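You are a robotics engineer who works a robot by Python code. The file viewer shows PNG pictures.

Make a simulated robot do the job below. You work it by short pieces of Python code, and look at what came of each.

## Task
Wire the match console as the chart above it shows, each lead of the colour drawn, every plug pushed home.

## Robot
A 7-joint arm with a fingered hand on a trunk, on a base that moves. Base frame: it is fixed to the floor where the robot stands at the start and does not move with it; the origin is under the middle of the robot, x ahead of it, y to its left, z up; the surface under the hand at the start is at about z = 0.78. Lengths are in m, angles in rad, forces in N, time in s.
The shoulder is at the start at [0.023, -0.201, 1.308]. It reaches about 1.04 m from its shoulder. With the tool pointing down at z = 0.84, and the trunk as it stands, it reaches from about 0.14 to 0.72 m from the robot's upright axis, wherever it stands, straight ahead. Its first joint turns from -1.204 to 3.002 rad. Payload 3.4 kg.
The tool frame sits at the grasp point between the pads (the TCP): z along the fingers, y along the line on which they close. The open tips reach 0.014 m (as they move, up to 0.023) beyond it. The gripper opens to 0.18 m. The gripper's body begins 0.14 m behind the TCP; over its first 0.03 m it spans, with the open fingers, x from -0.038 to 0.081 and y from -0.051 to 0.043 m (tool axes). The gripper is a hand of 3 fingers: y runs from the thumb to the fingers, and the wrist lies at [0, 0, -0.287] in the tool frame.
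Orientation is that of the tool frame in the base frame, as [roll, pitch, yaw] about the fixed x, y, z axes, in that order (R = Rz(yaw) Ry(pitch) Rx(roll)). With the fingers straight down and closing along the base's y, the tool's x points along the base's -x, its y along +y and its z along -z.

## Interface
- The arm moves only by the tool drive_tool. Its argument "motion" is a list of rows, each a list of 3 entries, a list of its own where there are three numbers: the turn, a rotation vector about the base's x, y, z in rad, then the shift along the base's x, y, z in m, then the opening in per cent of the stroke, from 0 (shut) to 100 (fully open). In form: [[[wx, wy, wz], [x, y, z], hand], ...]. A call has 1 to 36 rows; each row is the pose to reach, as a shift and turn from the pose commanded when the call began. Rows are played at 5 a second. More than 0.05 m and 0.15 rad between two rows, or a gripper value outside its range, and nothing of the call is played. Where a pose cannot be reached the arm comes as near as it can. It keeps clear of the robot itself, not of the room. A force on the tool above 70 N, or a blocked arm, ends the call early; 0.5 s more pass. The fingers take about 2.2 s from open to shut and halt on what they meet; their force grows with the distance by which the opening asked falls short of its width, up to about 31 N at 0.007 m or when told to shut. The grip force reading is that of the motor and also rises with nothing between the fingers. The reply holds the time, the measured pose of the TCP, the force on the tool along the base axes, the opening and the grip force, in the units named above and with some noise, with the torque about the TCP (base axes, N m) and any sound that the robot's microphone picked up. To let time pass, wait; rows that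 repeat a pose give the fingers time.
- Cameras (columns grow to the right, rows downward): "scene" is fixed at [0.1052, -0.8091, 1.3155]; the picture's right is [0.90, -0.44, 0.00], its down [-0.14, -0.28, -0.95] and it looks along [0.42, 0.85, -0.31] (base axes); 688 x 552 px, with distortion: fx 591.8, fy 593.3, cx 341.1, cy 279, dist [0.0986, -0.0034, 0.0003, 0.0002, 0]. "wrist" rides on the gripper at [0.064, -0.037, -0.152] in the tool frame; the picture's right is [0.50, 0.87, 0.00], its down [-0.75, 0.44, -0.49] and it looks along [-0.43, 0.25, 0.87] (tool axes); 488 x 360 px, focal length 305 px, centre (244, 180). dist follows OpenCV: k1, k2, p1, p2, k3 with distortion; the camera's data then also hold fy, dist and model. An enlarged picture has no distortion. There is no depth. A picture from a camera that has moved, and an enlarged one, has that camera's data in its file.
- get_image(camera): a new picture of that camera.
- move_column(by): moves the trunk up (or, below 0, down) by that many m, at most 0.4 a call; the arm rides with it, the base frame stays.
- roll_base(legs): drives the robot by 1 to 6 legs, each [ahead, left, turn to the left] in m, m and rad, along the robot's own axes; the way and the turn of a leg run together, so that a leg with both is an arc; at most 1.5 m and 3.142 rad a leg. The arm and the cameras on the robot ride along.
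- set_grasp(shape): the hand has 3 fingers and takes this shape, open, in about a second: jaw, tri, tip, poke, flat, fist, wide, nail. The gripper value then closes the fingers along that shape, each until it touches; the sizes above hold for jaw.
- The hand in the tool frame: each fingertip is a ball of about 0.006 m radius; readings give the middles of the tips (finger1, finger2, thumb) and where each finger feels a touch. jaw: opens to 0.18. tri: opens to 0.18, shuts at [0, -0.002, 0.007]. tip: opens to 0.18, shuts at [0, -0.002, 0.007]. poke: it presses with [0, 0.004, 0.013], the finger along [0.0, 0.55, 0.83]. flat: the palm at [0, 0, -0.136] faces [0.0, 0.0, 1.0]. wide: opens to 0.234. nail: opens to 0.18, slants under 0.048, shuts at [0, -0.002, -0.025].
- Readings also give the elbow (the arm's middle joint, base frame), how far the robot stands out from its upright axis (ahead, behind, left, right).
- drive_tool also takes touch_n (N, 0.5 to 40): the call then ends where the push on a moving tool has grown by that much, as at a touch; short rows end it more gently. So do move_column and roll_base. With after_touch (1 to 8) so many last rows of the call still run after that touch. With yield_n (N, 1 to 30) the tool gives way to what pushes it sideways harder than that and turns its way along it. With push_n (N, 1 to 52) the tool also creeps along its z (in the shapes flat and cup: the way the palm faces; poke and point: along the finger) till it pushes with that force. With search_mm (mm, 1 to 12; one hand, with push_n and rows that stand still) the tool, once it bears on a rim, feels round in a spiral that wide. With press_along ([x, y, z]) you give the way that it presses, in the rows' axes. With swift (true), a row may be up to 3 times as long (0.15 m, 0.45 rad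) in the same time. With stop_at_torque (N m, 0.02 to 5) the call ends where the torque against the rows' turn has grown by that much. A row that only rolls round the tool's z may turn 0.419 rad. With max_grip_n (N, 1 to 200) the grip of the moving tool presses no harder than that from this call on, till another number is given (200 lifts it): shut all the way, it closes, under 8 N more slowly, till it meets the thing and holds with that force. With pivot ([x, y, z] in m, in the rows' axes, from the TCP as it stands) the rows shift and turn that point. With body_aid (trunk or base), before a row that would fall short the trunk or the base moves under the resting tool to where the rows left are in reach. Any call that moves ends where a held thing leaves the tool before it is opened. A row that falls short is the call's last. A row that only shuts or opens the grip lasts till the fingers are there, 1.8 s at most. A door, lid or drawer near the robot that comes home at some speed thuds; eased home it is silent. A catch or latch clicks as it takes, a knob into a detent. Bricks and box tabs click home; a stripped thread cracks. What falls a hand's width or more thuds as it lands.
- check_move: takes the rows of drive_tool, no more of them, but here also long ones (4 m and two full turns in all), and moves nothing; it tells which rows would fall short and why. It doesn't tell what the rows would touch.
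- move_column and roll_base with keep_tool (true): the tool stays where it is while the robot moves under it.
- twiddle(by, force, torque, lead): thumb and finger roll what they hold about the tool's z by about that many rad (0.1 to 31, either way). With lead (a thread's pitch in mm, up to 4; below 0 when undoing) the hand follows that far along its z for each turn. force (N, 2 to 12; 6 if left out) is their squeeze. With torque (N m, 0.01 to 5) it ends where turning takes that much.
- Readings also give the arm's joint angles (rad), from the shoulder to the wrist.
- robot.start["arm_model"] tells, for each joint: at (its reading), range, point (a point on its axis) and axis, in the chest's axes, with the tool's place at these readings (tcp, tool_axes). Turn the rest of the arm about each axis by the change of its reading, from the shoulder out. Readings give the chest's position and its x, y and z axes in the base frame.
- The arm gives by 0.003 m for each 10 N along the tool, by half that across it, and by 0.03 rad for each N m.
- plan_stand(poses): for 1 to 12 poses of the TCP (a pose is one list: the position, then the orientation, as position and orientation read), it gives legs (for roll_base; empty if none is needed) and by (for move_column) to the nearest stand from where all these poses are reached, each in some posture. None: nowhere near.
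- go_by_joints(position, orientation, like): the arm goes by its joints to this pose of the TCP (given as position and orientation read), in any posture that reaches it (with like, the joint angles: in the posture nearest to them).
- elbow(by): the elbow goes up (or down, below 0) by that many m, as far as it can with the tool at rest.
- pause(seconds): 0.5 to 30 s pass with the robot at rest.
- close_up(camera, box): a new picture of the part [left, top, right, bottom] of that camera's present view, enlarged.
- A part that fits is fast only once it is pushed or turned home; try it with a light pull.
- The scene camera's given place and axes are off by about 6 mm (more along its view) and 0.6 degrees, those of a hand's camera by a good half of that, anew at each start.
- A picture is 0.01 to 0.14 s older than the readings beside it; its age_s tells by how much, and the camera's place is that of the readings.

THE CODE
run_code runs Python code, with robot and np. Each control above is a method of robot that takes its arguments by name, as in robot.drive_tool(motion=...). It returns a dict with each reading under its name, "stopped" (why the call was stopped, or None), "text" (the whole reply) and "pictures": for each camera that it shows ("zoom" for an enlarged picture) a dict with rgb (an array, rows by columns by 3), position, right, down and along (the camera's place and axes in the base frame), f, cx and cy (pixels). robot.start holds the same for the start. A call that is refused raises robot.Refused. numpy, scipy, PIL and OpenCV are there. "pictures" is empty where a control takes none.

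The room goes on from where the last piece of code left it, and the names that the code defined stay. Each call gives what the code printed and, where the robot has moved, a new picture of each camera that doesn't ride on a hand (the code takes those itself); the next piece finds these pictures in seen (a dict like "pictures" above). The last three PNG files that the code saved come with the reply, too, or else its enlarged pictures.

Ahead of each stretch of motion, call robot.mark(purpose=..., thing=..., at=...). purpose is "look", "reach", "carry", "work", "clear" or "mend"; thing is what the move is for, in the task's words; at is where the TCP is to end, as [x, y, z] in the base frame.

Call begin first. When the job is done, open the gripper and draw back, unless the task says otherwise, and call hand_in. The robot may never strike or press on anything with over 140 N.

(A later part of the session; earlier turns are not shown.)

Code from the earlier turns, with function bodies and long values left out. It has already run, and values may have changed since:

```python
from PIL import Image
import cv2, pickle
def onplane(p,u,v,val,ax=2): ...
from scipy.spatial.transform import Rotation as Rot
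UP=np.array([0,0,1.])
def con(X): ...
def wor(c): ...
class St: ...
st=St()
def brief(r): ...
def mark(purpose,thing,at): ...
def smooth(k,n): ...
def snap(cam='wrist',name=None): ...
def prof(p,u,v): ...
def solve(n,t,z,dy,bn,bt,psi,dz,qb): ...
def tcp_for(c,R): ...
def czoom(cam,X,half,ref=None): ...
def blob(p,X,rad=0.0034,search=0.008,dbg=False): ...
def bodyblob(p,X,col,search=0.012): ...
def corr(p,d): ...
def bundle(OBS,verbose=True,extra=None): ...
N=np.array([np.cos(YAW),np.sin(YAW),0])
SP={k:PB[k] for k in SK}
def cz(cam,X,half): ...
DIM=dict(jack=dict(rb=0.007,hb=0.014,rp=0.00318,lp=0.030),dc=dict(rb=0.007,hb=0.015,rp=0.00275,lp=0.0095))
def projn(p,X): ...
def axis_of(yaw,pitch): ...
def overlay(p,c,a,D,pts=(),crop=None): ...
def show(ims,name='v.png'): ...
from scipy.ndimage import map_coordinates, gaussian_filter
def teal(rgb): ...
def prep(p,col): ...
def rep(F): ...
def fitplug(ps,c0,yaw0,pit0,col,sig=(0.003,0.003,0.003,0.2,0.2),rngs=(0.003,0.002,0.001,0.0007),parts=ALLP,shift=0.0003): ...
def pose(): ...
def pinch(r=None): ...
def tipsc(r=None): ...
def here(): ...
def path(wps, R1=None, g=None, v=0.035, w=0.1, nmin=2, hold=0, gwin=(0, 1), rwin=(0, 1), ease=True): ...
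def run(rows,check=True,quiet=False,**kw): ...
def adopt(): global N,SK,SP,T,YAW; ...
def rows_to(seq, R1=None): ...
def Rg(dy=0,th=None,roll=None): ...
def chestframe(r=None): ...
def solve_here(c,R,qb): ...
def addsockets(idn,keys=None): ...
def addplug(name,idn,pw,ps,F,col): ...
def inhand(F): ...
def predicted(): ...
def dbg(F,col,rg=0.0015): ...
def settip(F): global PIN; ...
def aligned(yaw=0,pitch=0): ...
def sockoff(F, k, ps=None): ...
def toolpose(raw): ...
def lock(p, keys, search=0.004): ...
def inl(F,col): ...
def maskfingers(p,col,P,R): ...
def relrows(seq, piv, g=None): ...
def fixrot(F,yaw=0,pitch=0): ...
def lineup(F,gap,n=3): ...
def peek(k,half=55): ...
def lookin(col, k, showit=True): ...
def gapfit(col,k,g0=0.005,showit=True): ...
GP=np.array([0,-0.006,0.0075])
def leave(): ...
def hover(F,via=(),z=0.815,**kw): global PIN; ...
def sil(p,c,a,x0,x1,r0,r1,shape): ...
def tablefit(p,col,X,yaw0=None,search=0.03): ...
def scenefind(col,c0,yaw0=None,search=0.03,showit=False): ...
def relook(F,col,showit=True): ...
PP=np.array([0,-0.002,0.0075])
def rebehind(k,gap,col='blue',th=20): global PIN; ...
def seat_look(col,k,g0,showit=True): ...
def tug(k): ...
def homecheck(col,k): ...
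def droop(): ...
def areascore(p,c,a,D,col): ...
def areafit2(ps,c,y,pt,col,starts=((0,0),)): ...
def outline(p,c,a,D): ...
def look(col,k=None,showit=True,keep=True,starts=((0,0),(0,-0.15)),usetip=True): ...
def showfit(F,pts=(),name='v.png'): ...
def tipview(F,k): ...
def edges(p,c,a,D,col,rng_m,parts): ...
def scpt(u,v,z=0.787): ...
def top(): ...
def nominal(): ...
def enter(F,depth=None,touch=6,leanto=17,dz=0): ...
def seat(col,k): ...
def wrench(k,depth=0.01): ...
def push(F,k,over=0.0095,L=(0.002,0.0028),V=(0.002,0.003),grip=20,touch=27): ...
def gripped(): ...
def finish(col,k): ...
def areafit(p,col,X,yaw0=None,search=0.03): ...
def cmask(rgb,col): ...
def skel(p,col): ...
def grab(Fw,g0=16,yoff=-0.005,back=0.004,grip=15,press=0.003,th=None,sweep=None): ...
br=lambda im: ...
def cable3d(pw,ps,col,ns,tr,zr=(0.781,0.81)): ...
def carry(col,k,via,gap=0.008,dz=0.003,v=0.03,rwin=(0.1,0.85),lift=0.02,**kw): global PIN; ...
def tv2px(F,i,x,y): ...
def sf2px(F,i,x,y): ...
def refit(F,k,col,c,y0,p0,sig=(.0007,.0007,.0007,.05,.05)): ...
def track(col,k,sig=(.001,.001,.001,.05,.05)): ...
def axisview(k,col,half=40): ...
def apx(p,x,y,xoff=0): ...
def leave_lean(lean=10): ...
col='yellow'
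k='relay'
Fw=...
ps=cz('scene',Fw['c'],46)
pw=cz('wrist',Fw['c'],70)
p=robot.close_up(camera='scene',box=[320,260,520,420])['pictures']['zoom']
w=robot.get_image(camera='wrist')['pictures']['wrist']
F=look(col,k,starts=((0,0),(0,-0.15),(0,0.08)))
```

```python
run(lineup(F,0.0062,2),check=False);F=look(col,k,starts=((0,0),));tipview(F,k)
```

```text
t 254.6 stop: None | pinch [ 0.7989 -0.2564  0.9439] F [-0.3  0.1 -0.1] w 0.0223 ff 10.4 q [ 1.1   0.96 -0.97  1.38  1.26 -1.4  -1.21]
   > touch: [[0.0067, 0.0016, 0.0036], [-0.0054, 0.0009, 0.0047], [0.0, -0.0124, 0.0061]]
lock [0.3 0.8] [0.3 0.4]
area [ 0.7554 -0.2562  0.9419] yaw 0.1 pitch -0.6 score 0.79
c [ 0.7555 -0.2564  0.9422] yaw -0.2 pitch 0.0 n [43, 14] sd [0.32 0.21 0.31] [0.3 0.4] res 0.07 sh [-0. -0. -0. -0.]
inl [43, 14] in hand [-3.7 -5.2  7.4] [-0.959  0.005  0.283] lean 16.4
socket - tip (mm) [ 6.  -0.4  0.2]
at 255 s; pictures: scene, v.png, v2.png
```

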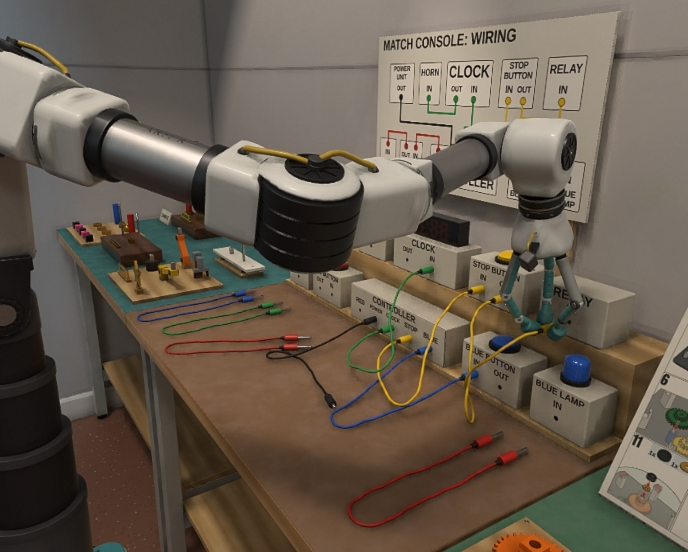

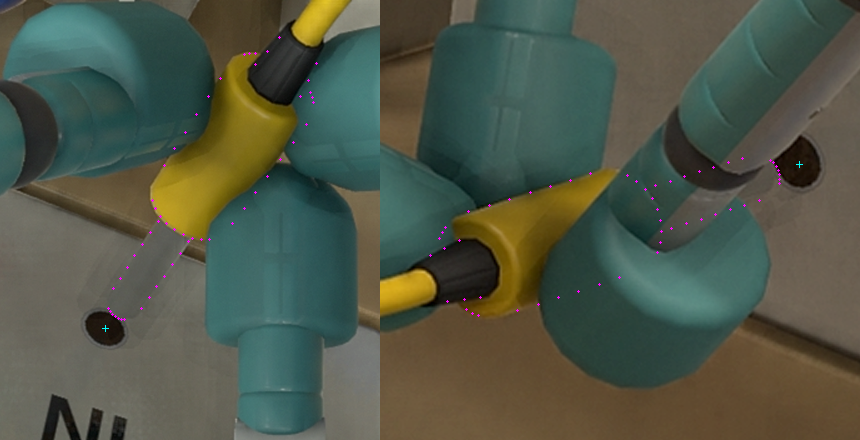

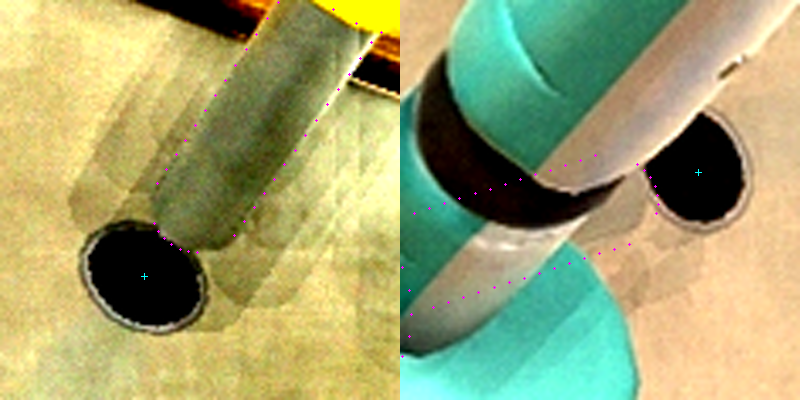

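```python
mark('work','yellow lead plug into the relay IN socket',SP[k]-0.036*N)
enter(F,dz=0.0002);wrench(k);Fi=lookin(col,k)
```

```text
t 256.9 stop: None | pinch [ 0.8171 -0.2557  0.9435] F [-3.8 -0.7 -0.1] w 0.0223 ff 15.3 q [ 1.14  0.9  -0.98  1.28  1.25 -1.41 -1.27]
   > touch: [[0.0069, 0.0004, 0.0038], [-0.0066, 0.0004, 0.0056], [0.0, -0.0137, 0.0061]]
F [-3.8 -0.7 -0.1] M at socket [ 0.015 -0.023  0.003]
c [ 0.7739 -0.2567  0.9427] yaw -0.4 pitch 0.4 n [14, 4] sd [0.71 0.41 0.37] [0.7 1.2] res 0.05 sh [-0.5 -0.3 -0.   0.1]
gap to face 17.6 mm in hand [-3.8 -4.9  8.9] lean 15.6
at 257 s; pictures: scene, v.png
```

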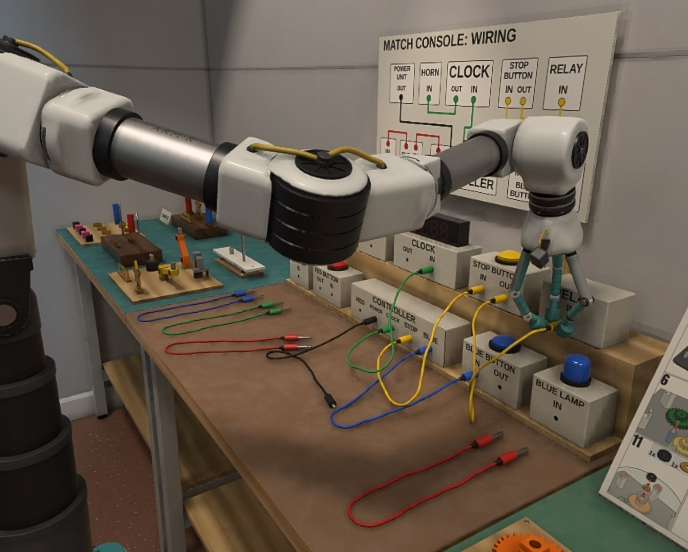

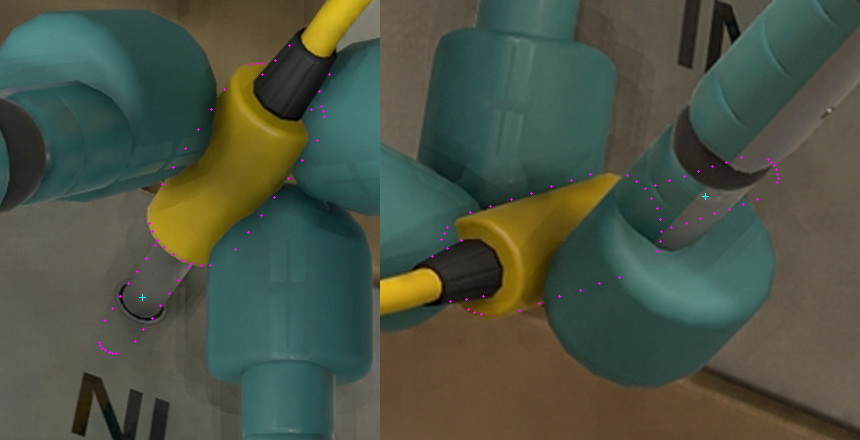

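```python
rebehind(k,Fi['gap'],col,th=22);F=seat_look(col,k,Fi['gap'])
```

```text
t 258.7 stop: None | pinch [ 0.7463 -0.2558  0.943 ] F [-0.7  0.1  0.4] w 0.0265 ff 0.0 q [ 1.02  1.04 -0.98  1.57  1.12 -1.31 -1.11]
c [ 0.7735 -0.2567  0.9422] yaw 0.3 pitch 0.9 n [27, 5] sd [0.96 0.68 0.89] [0.5 1.2] res 0.02 sh [-0.1  0.   0.  -0. ]
gap 18.0 [26, 5] sleeve - tips (mm) [10.2 -0.1 -1. ]
at 259 s; pictures: scene, v.png
```

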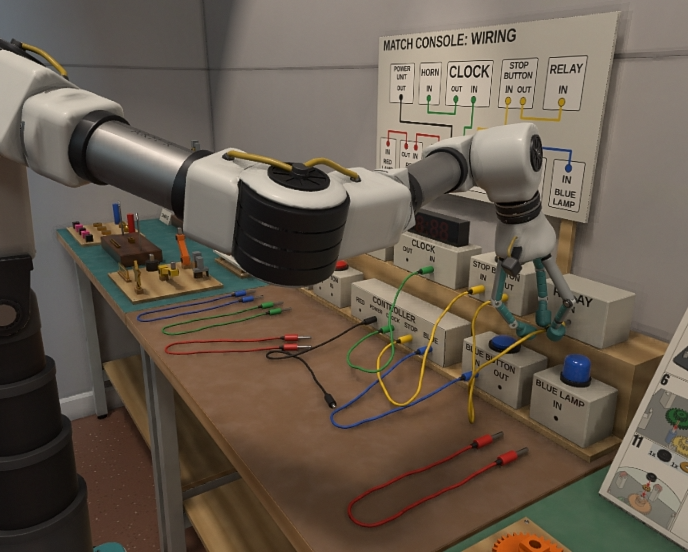

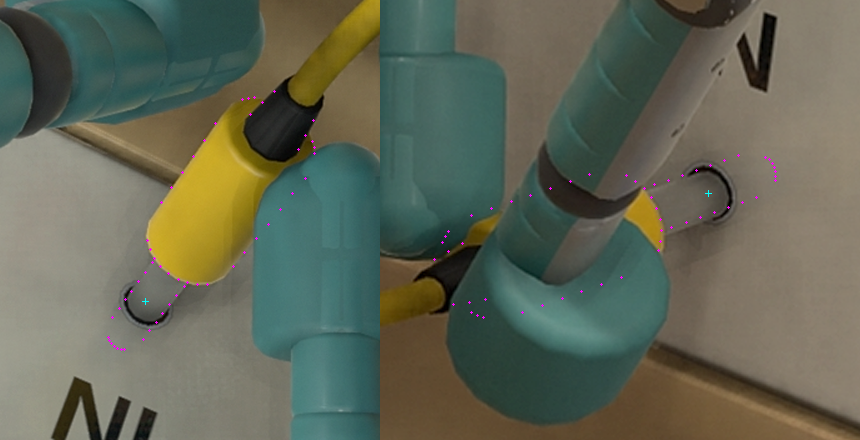

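```python
F['off'][2]-=0.001
ok=push(F,k,over=0.0095,L=(0.002,0.0028),V=(0.002,0.003));print(ok);homecheck(col,k);axisview(k,col)
```

```text
t 262.3 stop: stopped in row 15: the force on the tool changed by as much as was asked; the commanded pose now lies on the row's line, as far along as the tool got | pinch [ 0.7698 -0.2576  0.9395] F [-11.    1.2   3.4] w 0.0107 ff 20.9 q [ 1.08  0.95 -0.99  1.42  1.11 -1.34 -1.17]
   > touch: [-, -, [0.0005, -0.0049, 0.0058]]
   > heard: snap
   > stopped in row 15: the force on the tool changed by as much as was asked; the commanded pose now lies on the row's line, as far along as the tool got
[-35.572   -7.2659  -1.4132]
F [-11.    1.2   3.4] M at socket [ 0.024  0.174 -0.08 ]
True
relay gap -0.5 +- 0.4 7
at 262 s; pictures: scene, v.png
```

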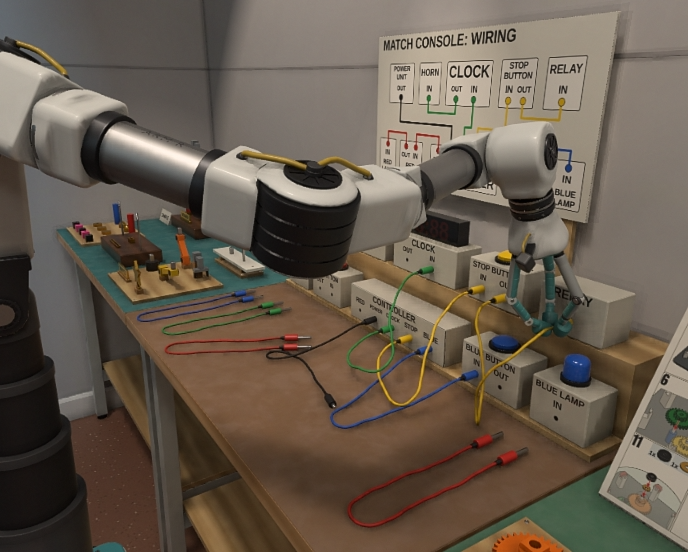

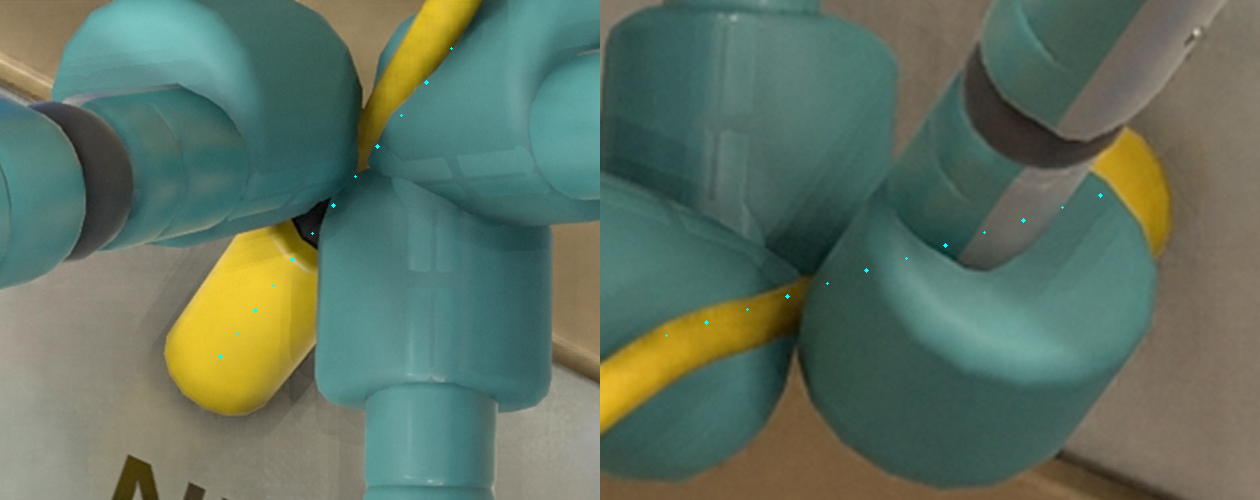

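```python
finish(col,k)
FL=scenefind('red',[0.559,0.233],np.radians(-28),search=0.012);FR=scenefind('red',[0.535,0.19],np.radians(-28),search=0.012)
ps=cz('scene',wor([0.53,0.2,0.787]),46);Image.fromarray(br(overlay(ps,FL['c'],FL['a'],FL['D'])) if False else br(ps['rgb'])).save('z.png');top()
```

```text
t 263.3 stop: None | pinch [ 0.7677 -0.2574  0.9385] F [ 3.  -0.9  2.8] w 0.0108 ff 19.7 q [ 1.06  0.96 -0.99  1.45  1.11 -1.33 -1.15]
   > touch: [-, -, [-0.0009, -0.0043, 0.0061]]
F [ 3.  -0.9  2.8] M at socket [-0.008  0.126  0.014]
t 265.4 stop: None | pinch [ 0.7586 -0.2555  0.9433] F [ 0.1 -1.2  0.5] w 0.0334 ff 0.0 q [ 1.05  0.99 -0.98  1.49  1.11 -1.34 -1.14]
relay gap -0.5 +- 0.4 12
c [0.56   0.2335 0.7869] yaw -26.4 pitch -0.7 n [55] sd [0.26 0.43 0.18] [1.3 0.6] res 0.09 sh [-0. -0.]
  area score 0.73 inl [60] edge-area (mm) [-0.1 -1.3 -0.1] -0.0 deg
c [0.5368 0.1927 0.787 ] yaw -23.5 pitch 0.6 n [36] sd [0.26 0.44 0.19] [1.3 0.6] res 0.14 sh [-0.  0.]
  area score 0.78 inl [39] edge-area (mm) [0.2 0.  0. ] 1.1 deg
at 265 s; pictures: scene, z.png, top.png
```

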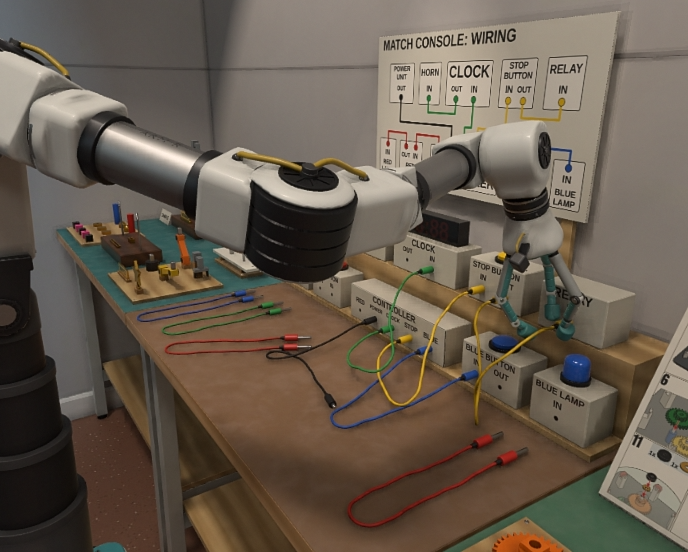

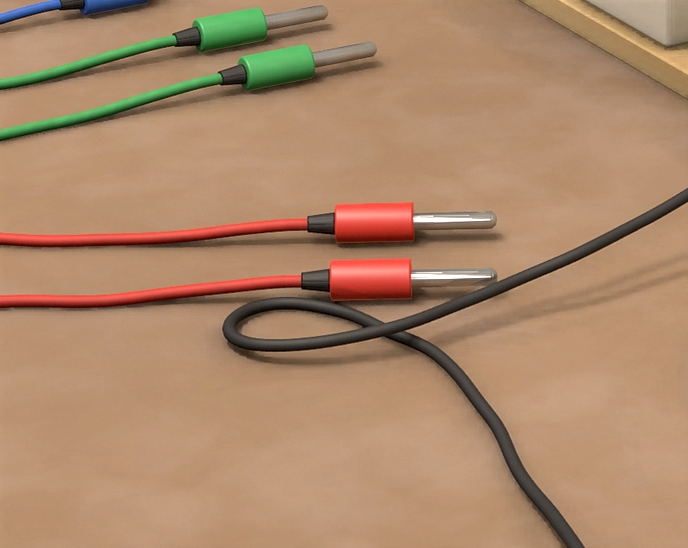

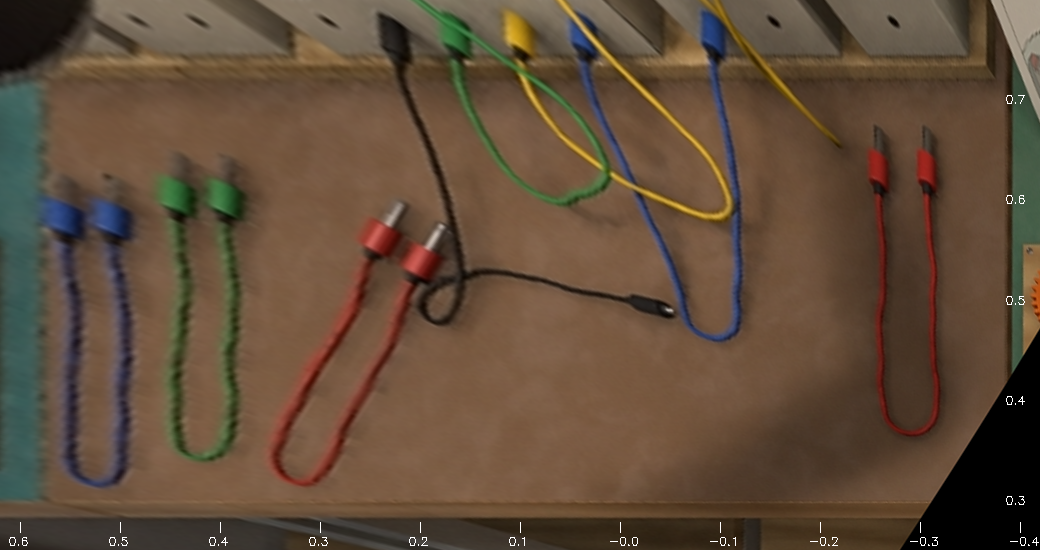

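```python
col='red';k='rbi';F1=FL
mark('reach','red lead, first plug',F1['c'])
PIN=GP.copy();h=here()
run(path([h+[-0.012,0,0.035],[0.69,-0.2,1.02]],Rg(np.radians(-8)),g=18),check=False)
r=robot.roll_base(legs=[[0,0.2,0]]);st.r=r;print(r['stopped'],r['robot x, y, heading'] if 'robot x, y, heading' in r else r['text'],here())
hover(F1,via=[[0.61,0.12,0.99],[0.565,0.215,0.90]],rwin=(0.0,0.7))
Fw=relook(F1,col)
```

```text
t 267.0 stop: None | pinch [ 0.6905 -0.2008  1.0202] F [-0.2 -0.5  0.3] w 0.0327 ff 0.1 q [ 1.16  1.   -0.91  1.65  1.31 -1.68 -0.88]
None [-0.0088, 0.4043, 0.133] [ 0.6878 -0.0006  1.0206]
t 273.0 stop: None | pinch [0.5582 0.2323 0.8144] F [ 0.  -0.7 -0.2] w 0.0326 ff 0.0 q [ 0.78  0.8  -1.18  2.1   0.81 -1.56  0.08]
c [0.5597 0.2335 0.787 ] yaw -29.2 pitch -1.0 n [73] sd [0.19 0.09 0.2 ] [0.2 0.5] res 0.03 sh [-0.  0.]
  area score 1.00 inl [73] edge-area (mm) [ 0.3  0.  -0. ] 0.9 deg
wrist - scene (mm) [-0.3 -0.   0.1]
at 273 s; pictures: scene, v.png
```

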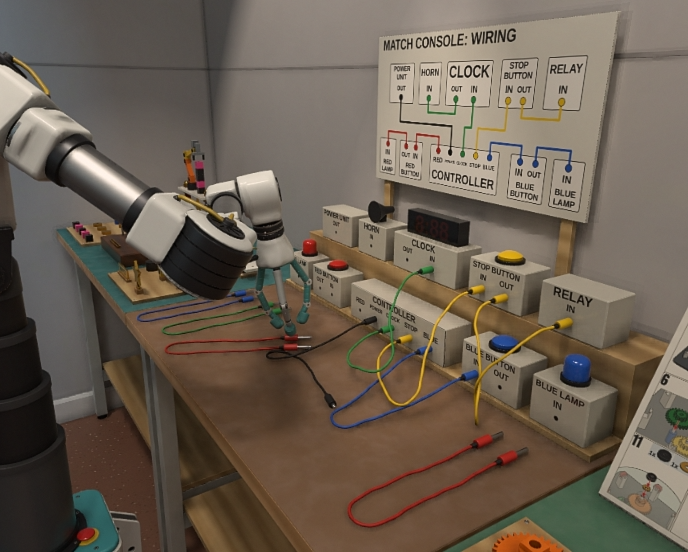

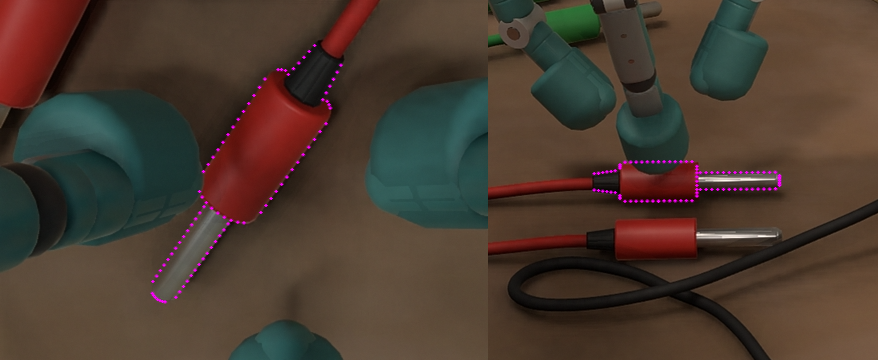

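```python
grab(Fw,back=0.004);gripped()
mark('carry','red lead, first plug to the red button IN socket',SP[k]-0.055*N)
carry(col,k,[[0.60,0.27,0.835],[0.66,0.335,0.835]],gap=0.009,rwin=(0.1,0.7),v=0.03)
F=look(col,k,starts=((0,0),(0,-0.15),(0,0.08)))
```

```text
t 275.7 stop: None | pinch [0.5567 0.237  0.7866] F [0. 1. 3.] w 0.0221 ff 15.1 q [ 0.74  0.78 -1.2   2.06  0.74 -1.52  0.12]
   > mean force: [-0.49, 0.21, 2.89]
   > touch: [[0.0065, 0.0039, 0.0056], [-0.0038, 0.0019, 0.0073], [0.0003, -0.0104, 0.0054]]
[[-0.0051  0.0185  0.002 ]
 [ 0.0057  0.0117  0.006 ]
 [-0.0072 -0.0049  0.0003]]
tips [[8.7, 6.3, 4.7], [-4.6, 6.0, 3.0], [-0.7, -15.2, 6.0]]
t 278.5 stop: None | pinch [0.7228 0.344  0.8182] F [ 0.3 -0.2  0. ] w 0.0172 ff 10.4 q [ 1.    0.48 -1.23  1.64  0.96 -1.47 -0.5 ]
   > touch: [[0.0055, 0.0051, 0.0064], [-0.0036, 0.0028, 0.0077], [-0.0013, -0.0101, 0.0065]]
lock [1.7 1.5] [-0. -0.]
area [0.6822 0.3424 0.8199] yaw -15.2 pitch -9.0 score 0.69
c [0.6825 0.3422 0.8195] yaw -14.1 pitch -7.7 n [46, 21] sd [0.24 0.23 0.34] [0.4 0.5] res 0.06 sh [ 0. -0.  0. -0.]
inl [46, 21] in hand [-6.9 -4.5  9.9] [-0.932 -0.26   0.254] lean 14.7
socket - tip (mm) [ 6.7 12.1  4. ]
at 278 s; pictures: scene, v.png
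```

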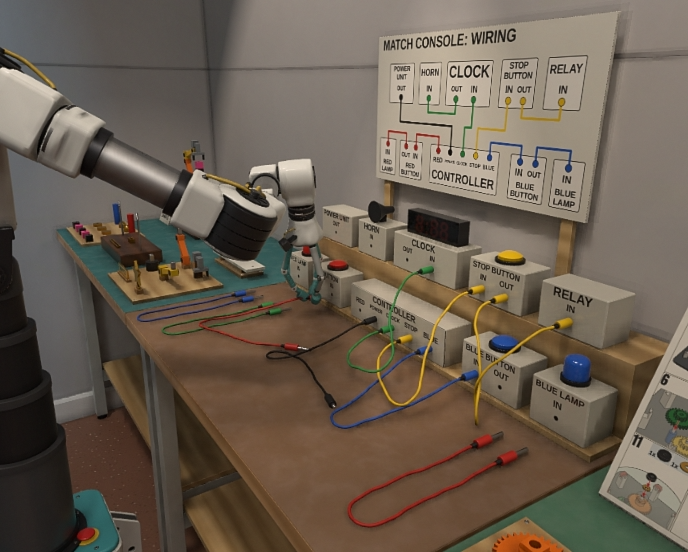

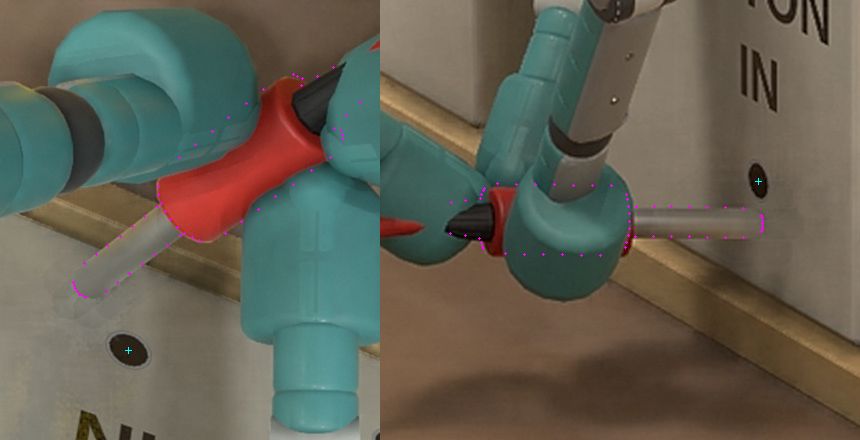

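```python
run(lineup(F,0.007,5),check=False);F=look(col,k,starts=((0,0),));tipview(F,k)
```

```text
t 279.8 stop: None | pinch [0.7179 0.3546 0.8233] F [-0.4  1.  -1.2] w 0.0171 ff 10.2 q [ 0.98  0.56 -1.3   1.76  0.88 -1.34 -0.68]
   > touch: [[0.0051, 0.0048, 0.0065], [-0.0041, 0.003, 0.0089], [-0.0013, -0.0094, 0.0072]]
lock [2.7 1.6] [-0.  0.]
area [0.6809 0.3441 0.8173] yaw -2.5 pitch 0.1 score 0.69
c [0.6812 0.344  0.8173] yaw -0.8 pitch 1.4 n [46, 14] sd [0.33 0.25 0.32] [0.4 0.5] res 0.04 sh [ 0. -0.  0. -0.]
inl [45, 12] in hand [-7.9 -4.3 11.4] [-0.933 -0.278  0.23 ] lean 13.3
socket - tip (mm) [ 6.3  0.3 -0.8]
at 280 s; pictures: scene, v.png, v2.png
```

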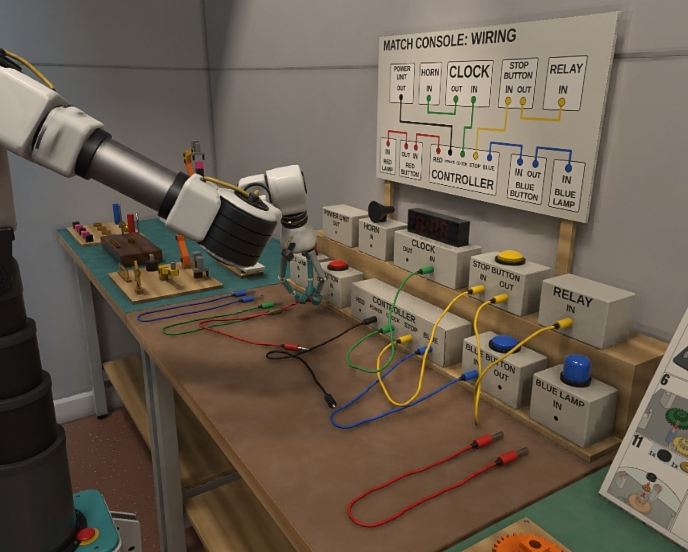

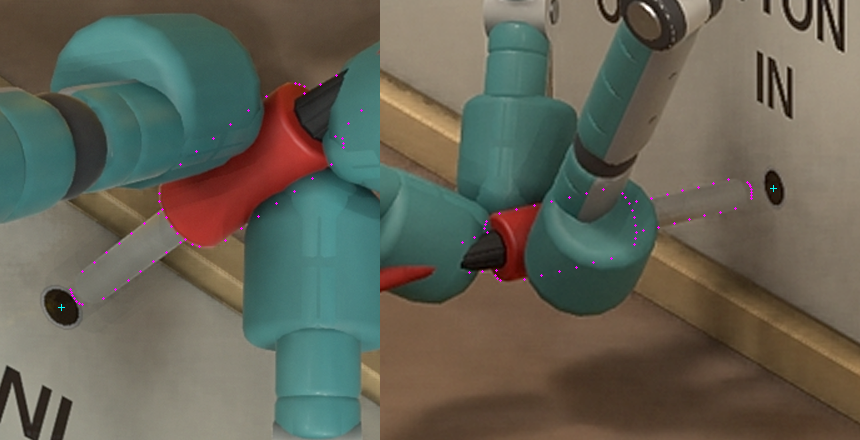

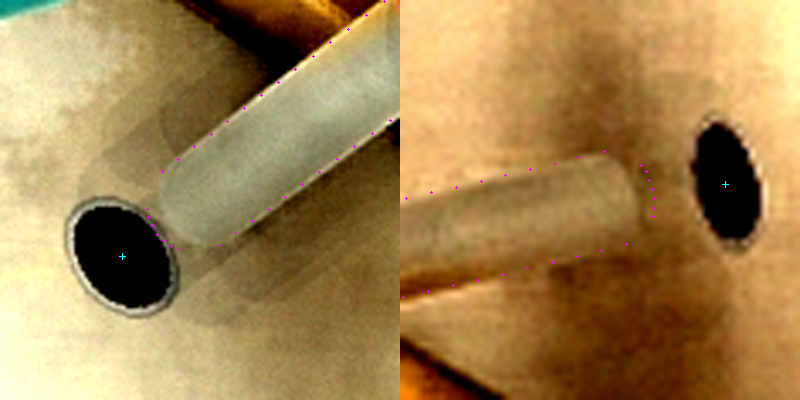

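```python
mark('work','red lead plug into the red button IN socket',SP[k]-0.036*N)
enter(F,dz=-0.0002,leanto=13,depth=0.0155);wrench(k);Fi=lookin(col,k)
```

```text
t 282.3 stop: None | pinch [0.7381 0.3551 0.8205] F [-4.2 -0.8  0.1] w 0.0158 ff 14.8 q [ 1.01  0.52 -1.29  1.66  0.95 -1.34 -0.76]
   > touch: [[0.0049, 0.0057, 0.0061], [-0.0029, 0.004, 0.0085], [-0.0005, -0.0085, 0.0074]]
F [-4.2 -0.8  0.1] M at socket [-0.011 -0.005  0.021]
c [0.7013 0.3441 0.8177] yaw -0.2 pitch 0.2 n [11, 3] sd [0.56 0.46 0.48] [1.3 1.6] res 0.06 sh [-2.3 -1.  -0.1  0. ]
gap to face 16.2 mm in hand [-7.7 -4.2 11.7] lean 12.9
at 282 s; pictures: scene, v.png
```

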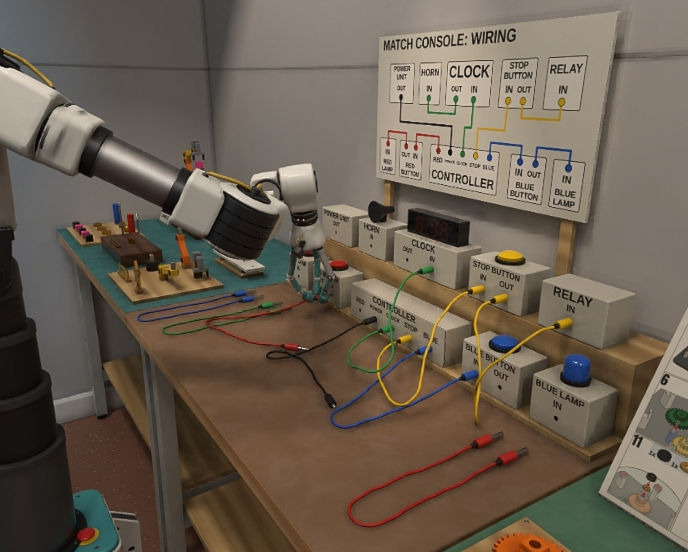

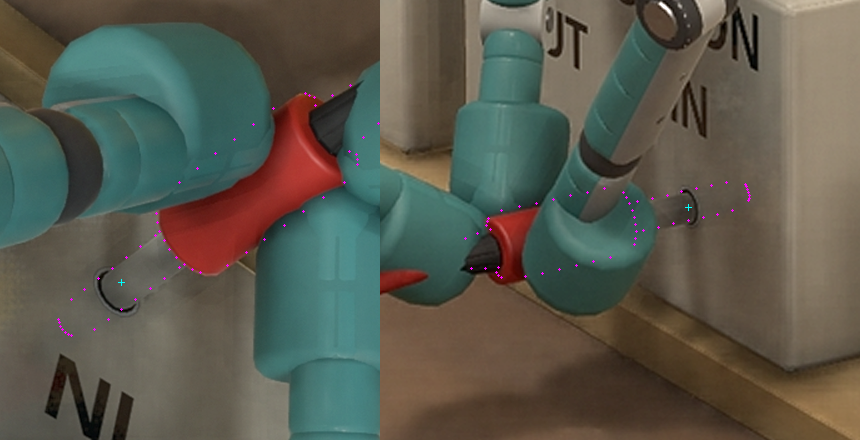

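```python
def rebehind(k,gap,col='blue',th=20,prof=((0.4,0,0,9),(0.8,0.03,0,15),(1,0.25,0.3,15),(1,0.6,0.7,15),(1,0.9,1,15),(1,1,1,15))):
    global PIN
    D=DIM['dc' if col=='black' else 'jack'];PIN=PP.copy()
    P,R=toolpose(robot.get_image(camera='wrist')['pictures']['wrist']);P=(P+np.array(st.r['position']))/2
    R1=Rg(0,np.radians(th),0);rv=Rot.from_matrix(R1@R.T).as_rotvec();c0=P+R@PIN;c1=SP[k]-N*(gap+2*D['hb']+0.016);rows=[]
    for sr,sp,sz,g in prof:
        Rk=Rot.from_rotvec(rv*sr).as_matrix()@R;d=con(c1-c0)*[sp,sz,sz]
        rows.append([[float(a) for a in rv*sr],[float(a) for a in c0+wor(d)-Rk@PIN-P],g])
    run(rows,check=False)
TW=((0.1,0,0,9),(0.45,0.03,0.2,15),(0.8,0.25,0.5,15),(1,0.6,0.8,15),(1,0.9,1,15),(1,1,1,15))
rebehind(k,Fi['gap'],col,th=22,prof=TW);F=seat_look(col,k,Fi['gap'])
```

```text
t 285.4 stop: None | pinch [0.6748 0.3428 0.817 ] F [0.1 0.9 0.1] w 0.0274 ff 0.0 q [ 0.93  0.5  -1.34  1.79  0.63 -1.46 -0.33]
   > touch: [-, [-0.0159, 0.0062, 0.0108], -]
c [0.7003 0.3437 0.8166] yaw 0.7 pitch 0.8 n [26, 21] sd [0.53 0.69 0.38] [0.5 0.8] res 0.02 sh [-0.1 -0.5  0.  -0. ]
gap 17.2 [25, 21] sleeve - tips (mm) [ 8.4  1.9 -0.6]
at 285 s; pictures: scene, v.png
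```

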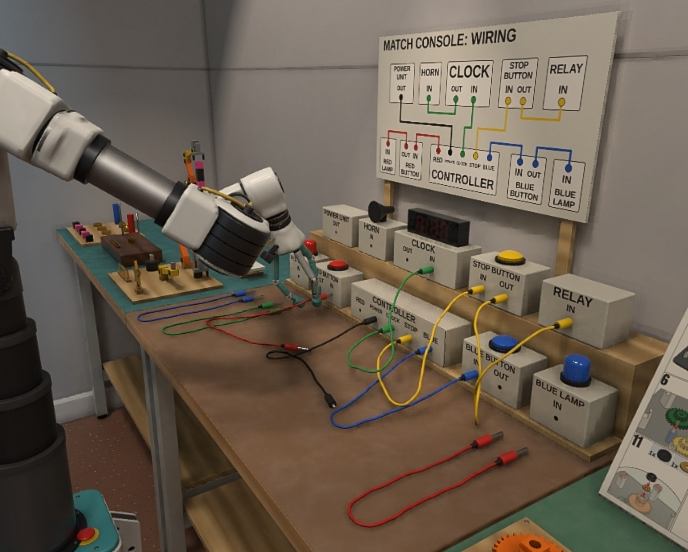

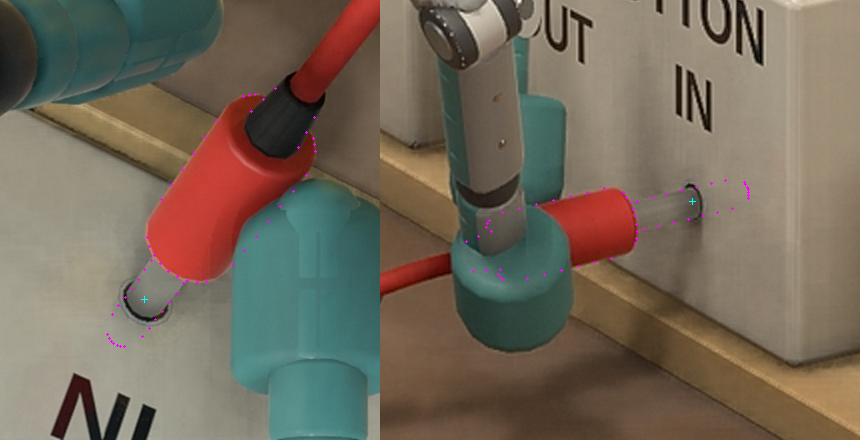

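```python
F['off'][2]-=0.0005
ok=push(F,k,over=0.009,L=(0.002,0.0028),V=(0.002,0.003));print(ok);homecheck(col,k);axisview(k,col)
```

```text
t 288.6 stop: None | pinch [0.701  0.3479 0.8184] F [-17.5  -3.    2.4] w 0.0135 ff 4.4 q [ 0.97  0.45 -1.32  1.67  0.67 -1.44 -0.38]
   > touch: [[0.0046, 0.0025, 0.006], [-0.002, 0.0025, 0.0065], [-0.0019, -0.0091, 0.0063]]
   > heard: snap
[-31.2977  -5.3501   2.2215]
F [-17.5  -3.    2.4] M at socket [0.039 0.059 0.076]
True
rbi gap -0.4 +- 0.3 18
at 289 s; pictures: scene, v.png
```

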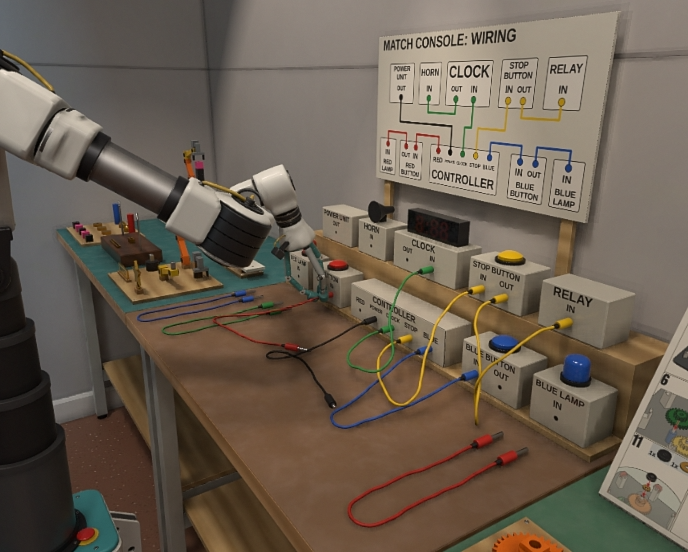

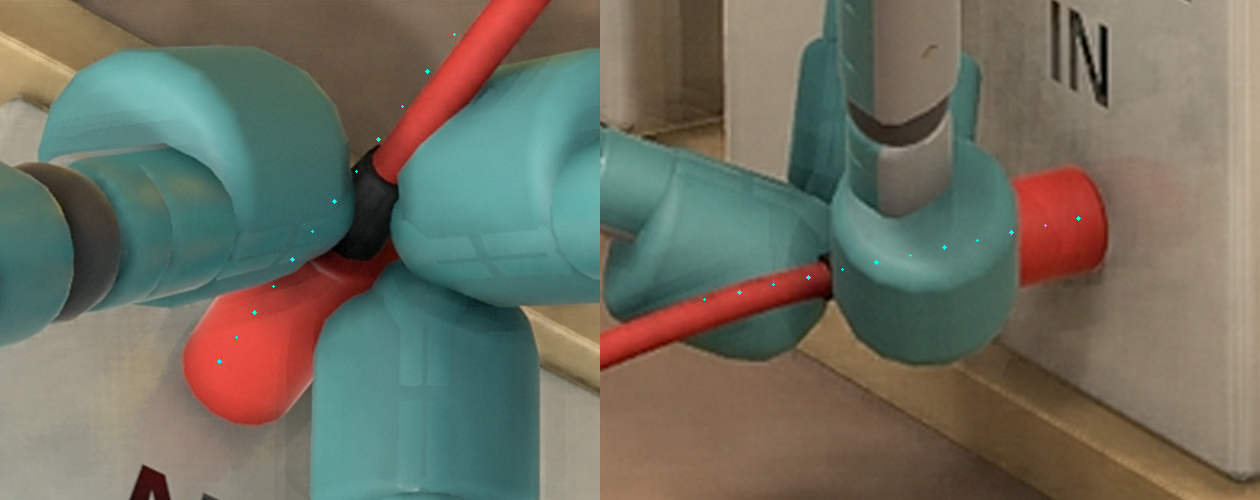

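```python
finish(col,k)
ps=cz('scene',wor([0.53,0.2,0.787]),46);Image.fromarray(br(ps['rgb'])).save('z.png');top()
```

```text
t 289.6 stop: None | pinch [0.6993 0.346  0.8182] F [1.7 1.1 2.2] w 0.0125 ff 4.9 q [ 0.96  0.47 -1.32  1.7   0.65 -1.44 -0.37]
   > touch: [[0.0034, 0.0021, 0.0058], [-0.0041, 0.004, 0.0081], [-0.0012, -0.0068, 0.0069]]
F [1.7 1.1 2.2] M at socket [ 0.011  0.122 -0.073]
t 290.8 stop: None | pinch [0.6921 0.3456 0.8234] F [-0.5  0.1 -0.3] w 0.0321 ff 0.1 q [ 0.96  0.48 -1.32  1.73  0.65 -1.45 -0.36]
rbi gap -0.5 +- 0.3 19
at 291 s; pictures: scene, z.png, top.png
```

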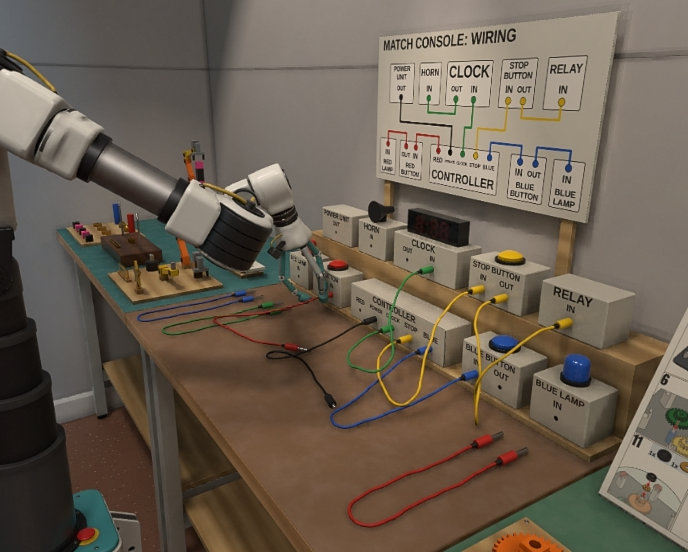

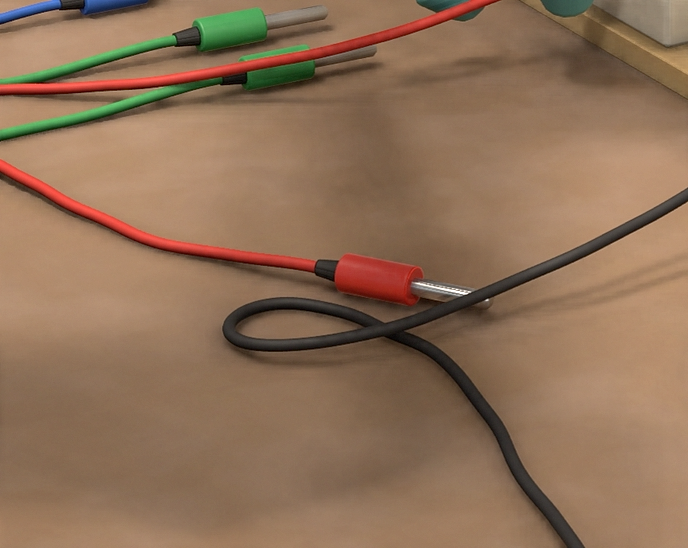

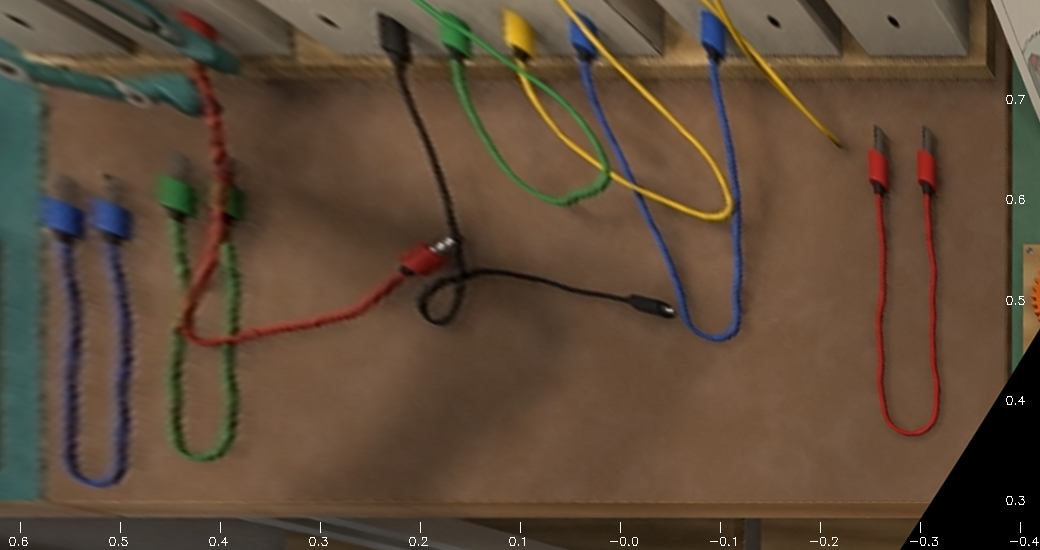

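```python
k='cred'
F1=scenefind('red',[0.537,0.193],np.radians(-52),search=0.012);print(con(F1['c']),np.degrees(F1['yaw']))
mark('reach','red lead, second plug',F1['c'])
PIN=GP.copy();h=here()
hover(F1,via=[h+[-0.02,0,0.035],[0.60,0.27,0.875]],rwin=(0.15,0.85),z=0.82)
Fw=relook(F1,col)
pw=cz('wrist',Fw['c'],80);ps=cz('scene',Fw['c'],46);show([br(pw['rgb']),br(ps['rgb'])],'v2.png')
```

```text
c [0.5384 0.1927 0.787 ] yaw -46.5 pitch -0.5 n [32] sd [0.33 0.43 0.18] [1.5 0.7] res 0.13 sh [-0. -0.]
  area score 0.46 inl [28] edge-area (mm) [ 0.2 -0.5 -0. ] 0.9 deg
[0.5384 0.1927 0.787 ] -46.51248658976216
t 293.6 stop: None | pinch [0.5361 0.1937 0.8204] F [-0.3  0.7  0.1] w 0.0322 ff 0.1 q [ 0.65  0.83 -1.04  2.16  0.75 -1.67  0.37]
c [0.5405 0.192  0.787 ] yaw -56.7 pitch 0.7 n [51] sd [0.15 0.16 0.2 ] [0.2 0.6] res 0.02 sh [-0. -0.]
  area score 0.82 inl [51] edge-area (mm) [ 0.4 -0.   0. ] 1.3 deg
wrist - scene (mm) [ 2.1 -0.7  0.1]
at 294 s; pictures: scene, v.png, v2.png
```

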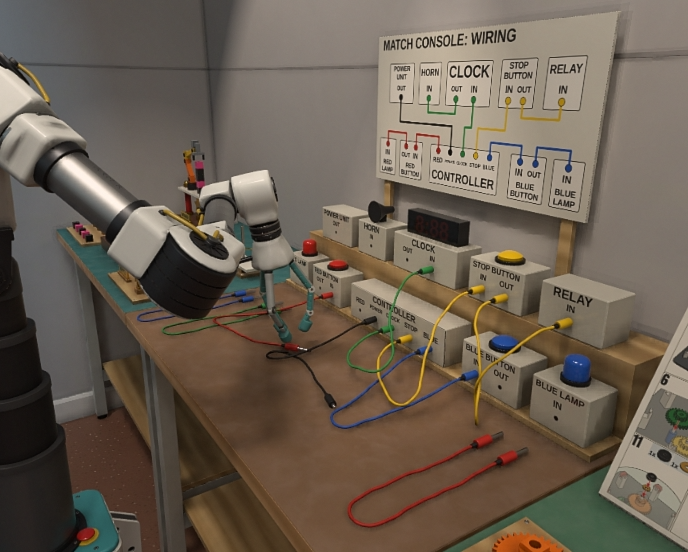

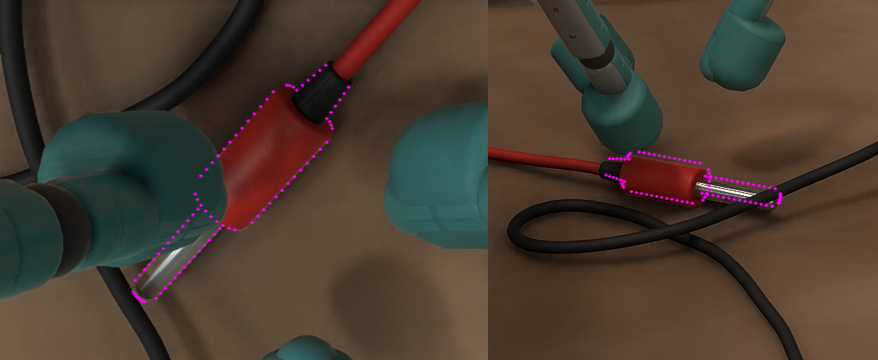

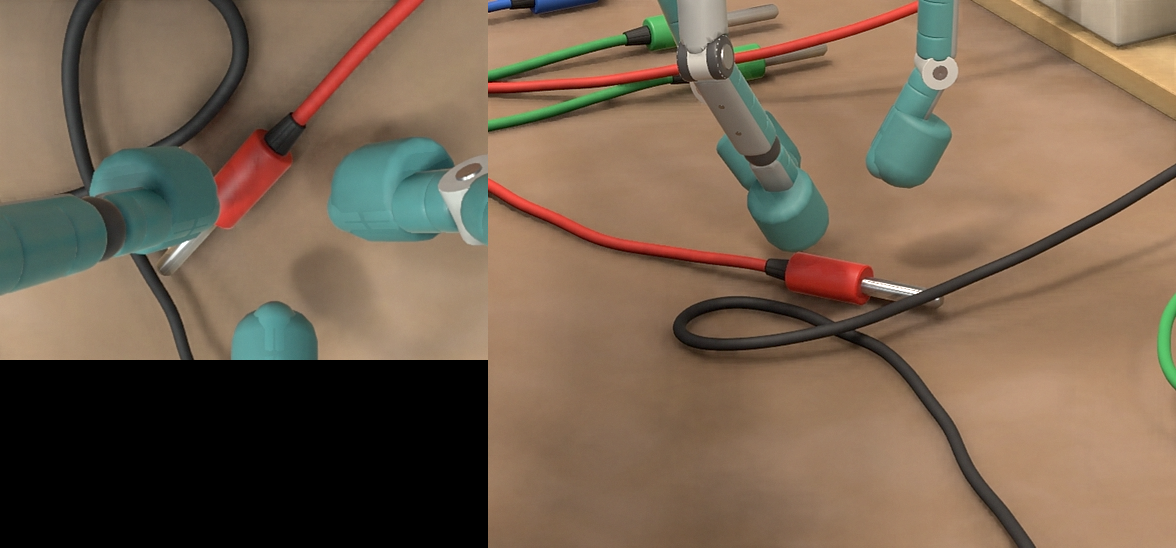

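```python
def darkmap(p):
    im=p['rgb'].astype(float);v=im.max(2);return cv2.GaussianBlur(np.clip((np.median(v)*0.75-v)/20,0,1).astype(np.float32),(0,0),1.0)
a=Fw['a'];l=np.cross(UP,a);dm=darkmap(ps);dt=cv2.distanceTransform((dm>0.5).astype(np.uint8),cv2.DIST_L2,5)
for uv in ((240,50),(232,80),(212,110),(190,130),(168,143),(72,80),(78,140),(84,175),(150,275),(170,315)):
    best=[]
    for z in np.arange(0.781,0.81,0.0005):
        X=onplane(pw,uv[0]+.5,uv[1]+.5,z);u,v=projn(ps,X);best.append((map_coordinates(dt,[[v],[u]],order=1)[0],z))
    b=np.array(best);pk=[i for i in range(len(b)) if b[i,0]>2 and b[i,0]>=b[max(i-2,0):i+3,0].max()]
    out=[]
    for i in pk:
        X=onplane(pw,uv[0]+.5,uv[1]+.5,b[i,1])-Fw['c'];out.append((round(X@a*1000,1),round(X@l*1000,1),round((b[i,1]-0.78)*1000,1)))
    print(uv,out)
```

```text
(240, 50) [(np.float64(-27.4), np.float64(-22.4), np.float64(1.0)), (np.float64(-31.2), np.float64(-24.9), np.float64(13.0)), (np.float64(-32.0), np.float64(-25.4), np.float64(15.5))]
(232, 80) [(np.float64(-19.5), np.float64(-19.2), np.float64(1.0)), (np.float64(-23.1), np.float64(-21.4), np.float64(11.0))]
(212, 110) [(np.float64(-9.1), np.float64(-18.3), np.float64(1.0)), (np.float64(-12.2), np.float64(-20.0), np.float64(8.5)), (np.float64(-13.1), np.float64(-20.4), np.float64(10.5))]
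(190, 130) [(np.float64(-1.2), np.float64(-20.0), np.float64(3.0)), (np.float64(-8.4), np.float64(-23.4), np.float64(18.5))]
(168, 143) [(np.float64(5.4), np.float64(-22.8), np.float64(4.5)), (np.float64(-4.5), np.float64(-26.8), np.float64(24.0)), (np.float64(-7.6), np.float64(-28.0), np.float64(30.0))]
(72, 80) [(np.float64(7.9), np.float64(-52.5), np.float64(1.0)), (np.float64(5.3), np.float64(-52.7), np.float64(6.0)), (np.float64(-0.8), np.float64(-53.1), np.float64(18.0)), (np.float64(-6.0), np.float64(-53.4), np.float64(28.0))]
(78, 140) [(np.float64(22.4), np.float64(-42.6), np.float64(1.5)), (np.float64(17.1), np.float64(-43.4), np.float64(10.5)), (np.float64(13.5), np.float64(-44.0), np.float64(16.5)), (np.float64(5.5), np.float64(-45.2), np.float64(30.0))]
(84, 175) [(np.float64(30.2), np.float64(-35.9), np.float64(3.5)), (np.float64(26.7), np.float64(-36.6), np.float64(9.0)), (np.float64(22.2), np.float64(-37.5), np.float64(16.0))]
(150, 275) [(np.float64(44.2), np.float64(-3.1), np.float64(11.0))]
(170, 315) [(np.float64(52.4), np.float64(10.2), np.float64(13.5))]
at 294 s; pictures: none, as the robot has not moved
```

```python
grab(Fw,g0=13.3,yoff=-0.0052,back=0.003,sweep=[(0.001,0.017),(0.001,0.010),(0.0005,0.004),(0,0)]);gripped()
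pw=cz('wrist',Fw['c'],70);ps=cz('scene',Fw['c'],46);show([br(pw['rgb']),br(ps['rgb'])],'v2.png')
```

```text
t 296.3 stop: None | pinch [0.5373 0.1935 0.7873] F [-1.3  0.3  6.3] w 0.0205 ff 15.1 q [ 0.61  0.78 -1.07  2.09  0.68 -1.66  0.52]
   > mean force: [-1.24, -0.34, 6.32]
   > touch: [[0.0053, 0.0037, 0.0057], [-0.0042, 0.0019, 0.006], [0.0002, -0.0124, 0.0072]]
[[ 0.0014  0.0164  0.0025]
 [ 0.0072  0.0044  0.005 ]
 [-0.0107 -0.0038  0.0013]]
tips [[9.6, 6.1, 4.7], [-3.9, 4.6, 4.4], [-0.6, -15.1, 5.6]]
at 296 s; pictures: scene, v2.png
```

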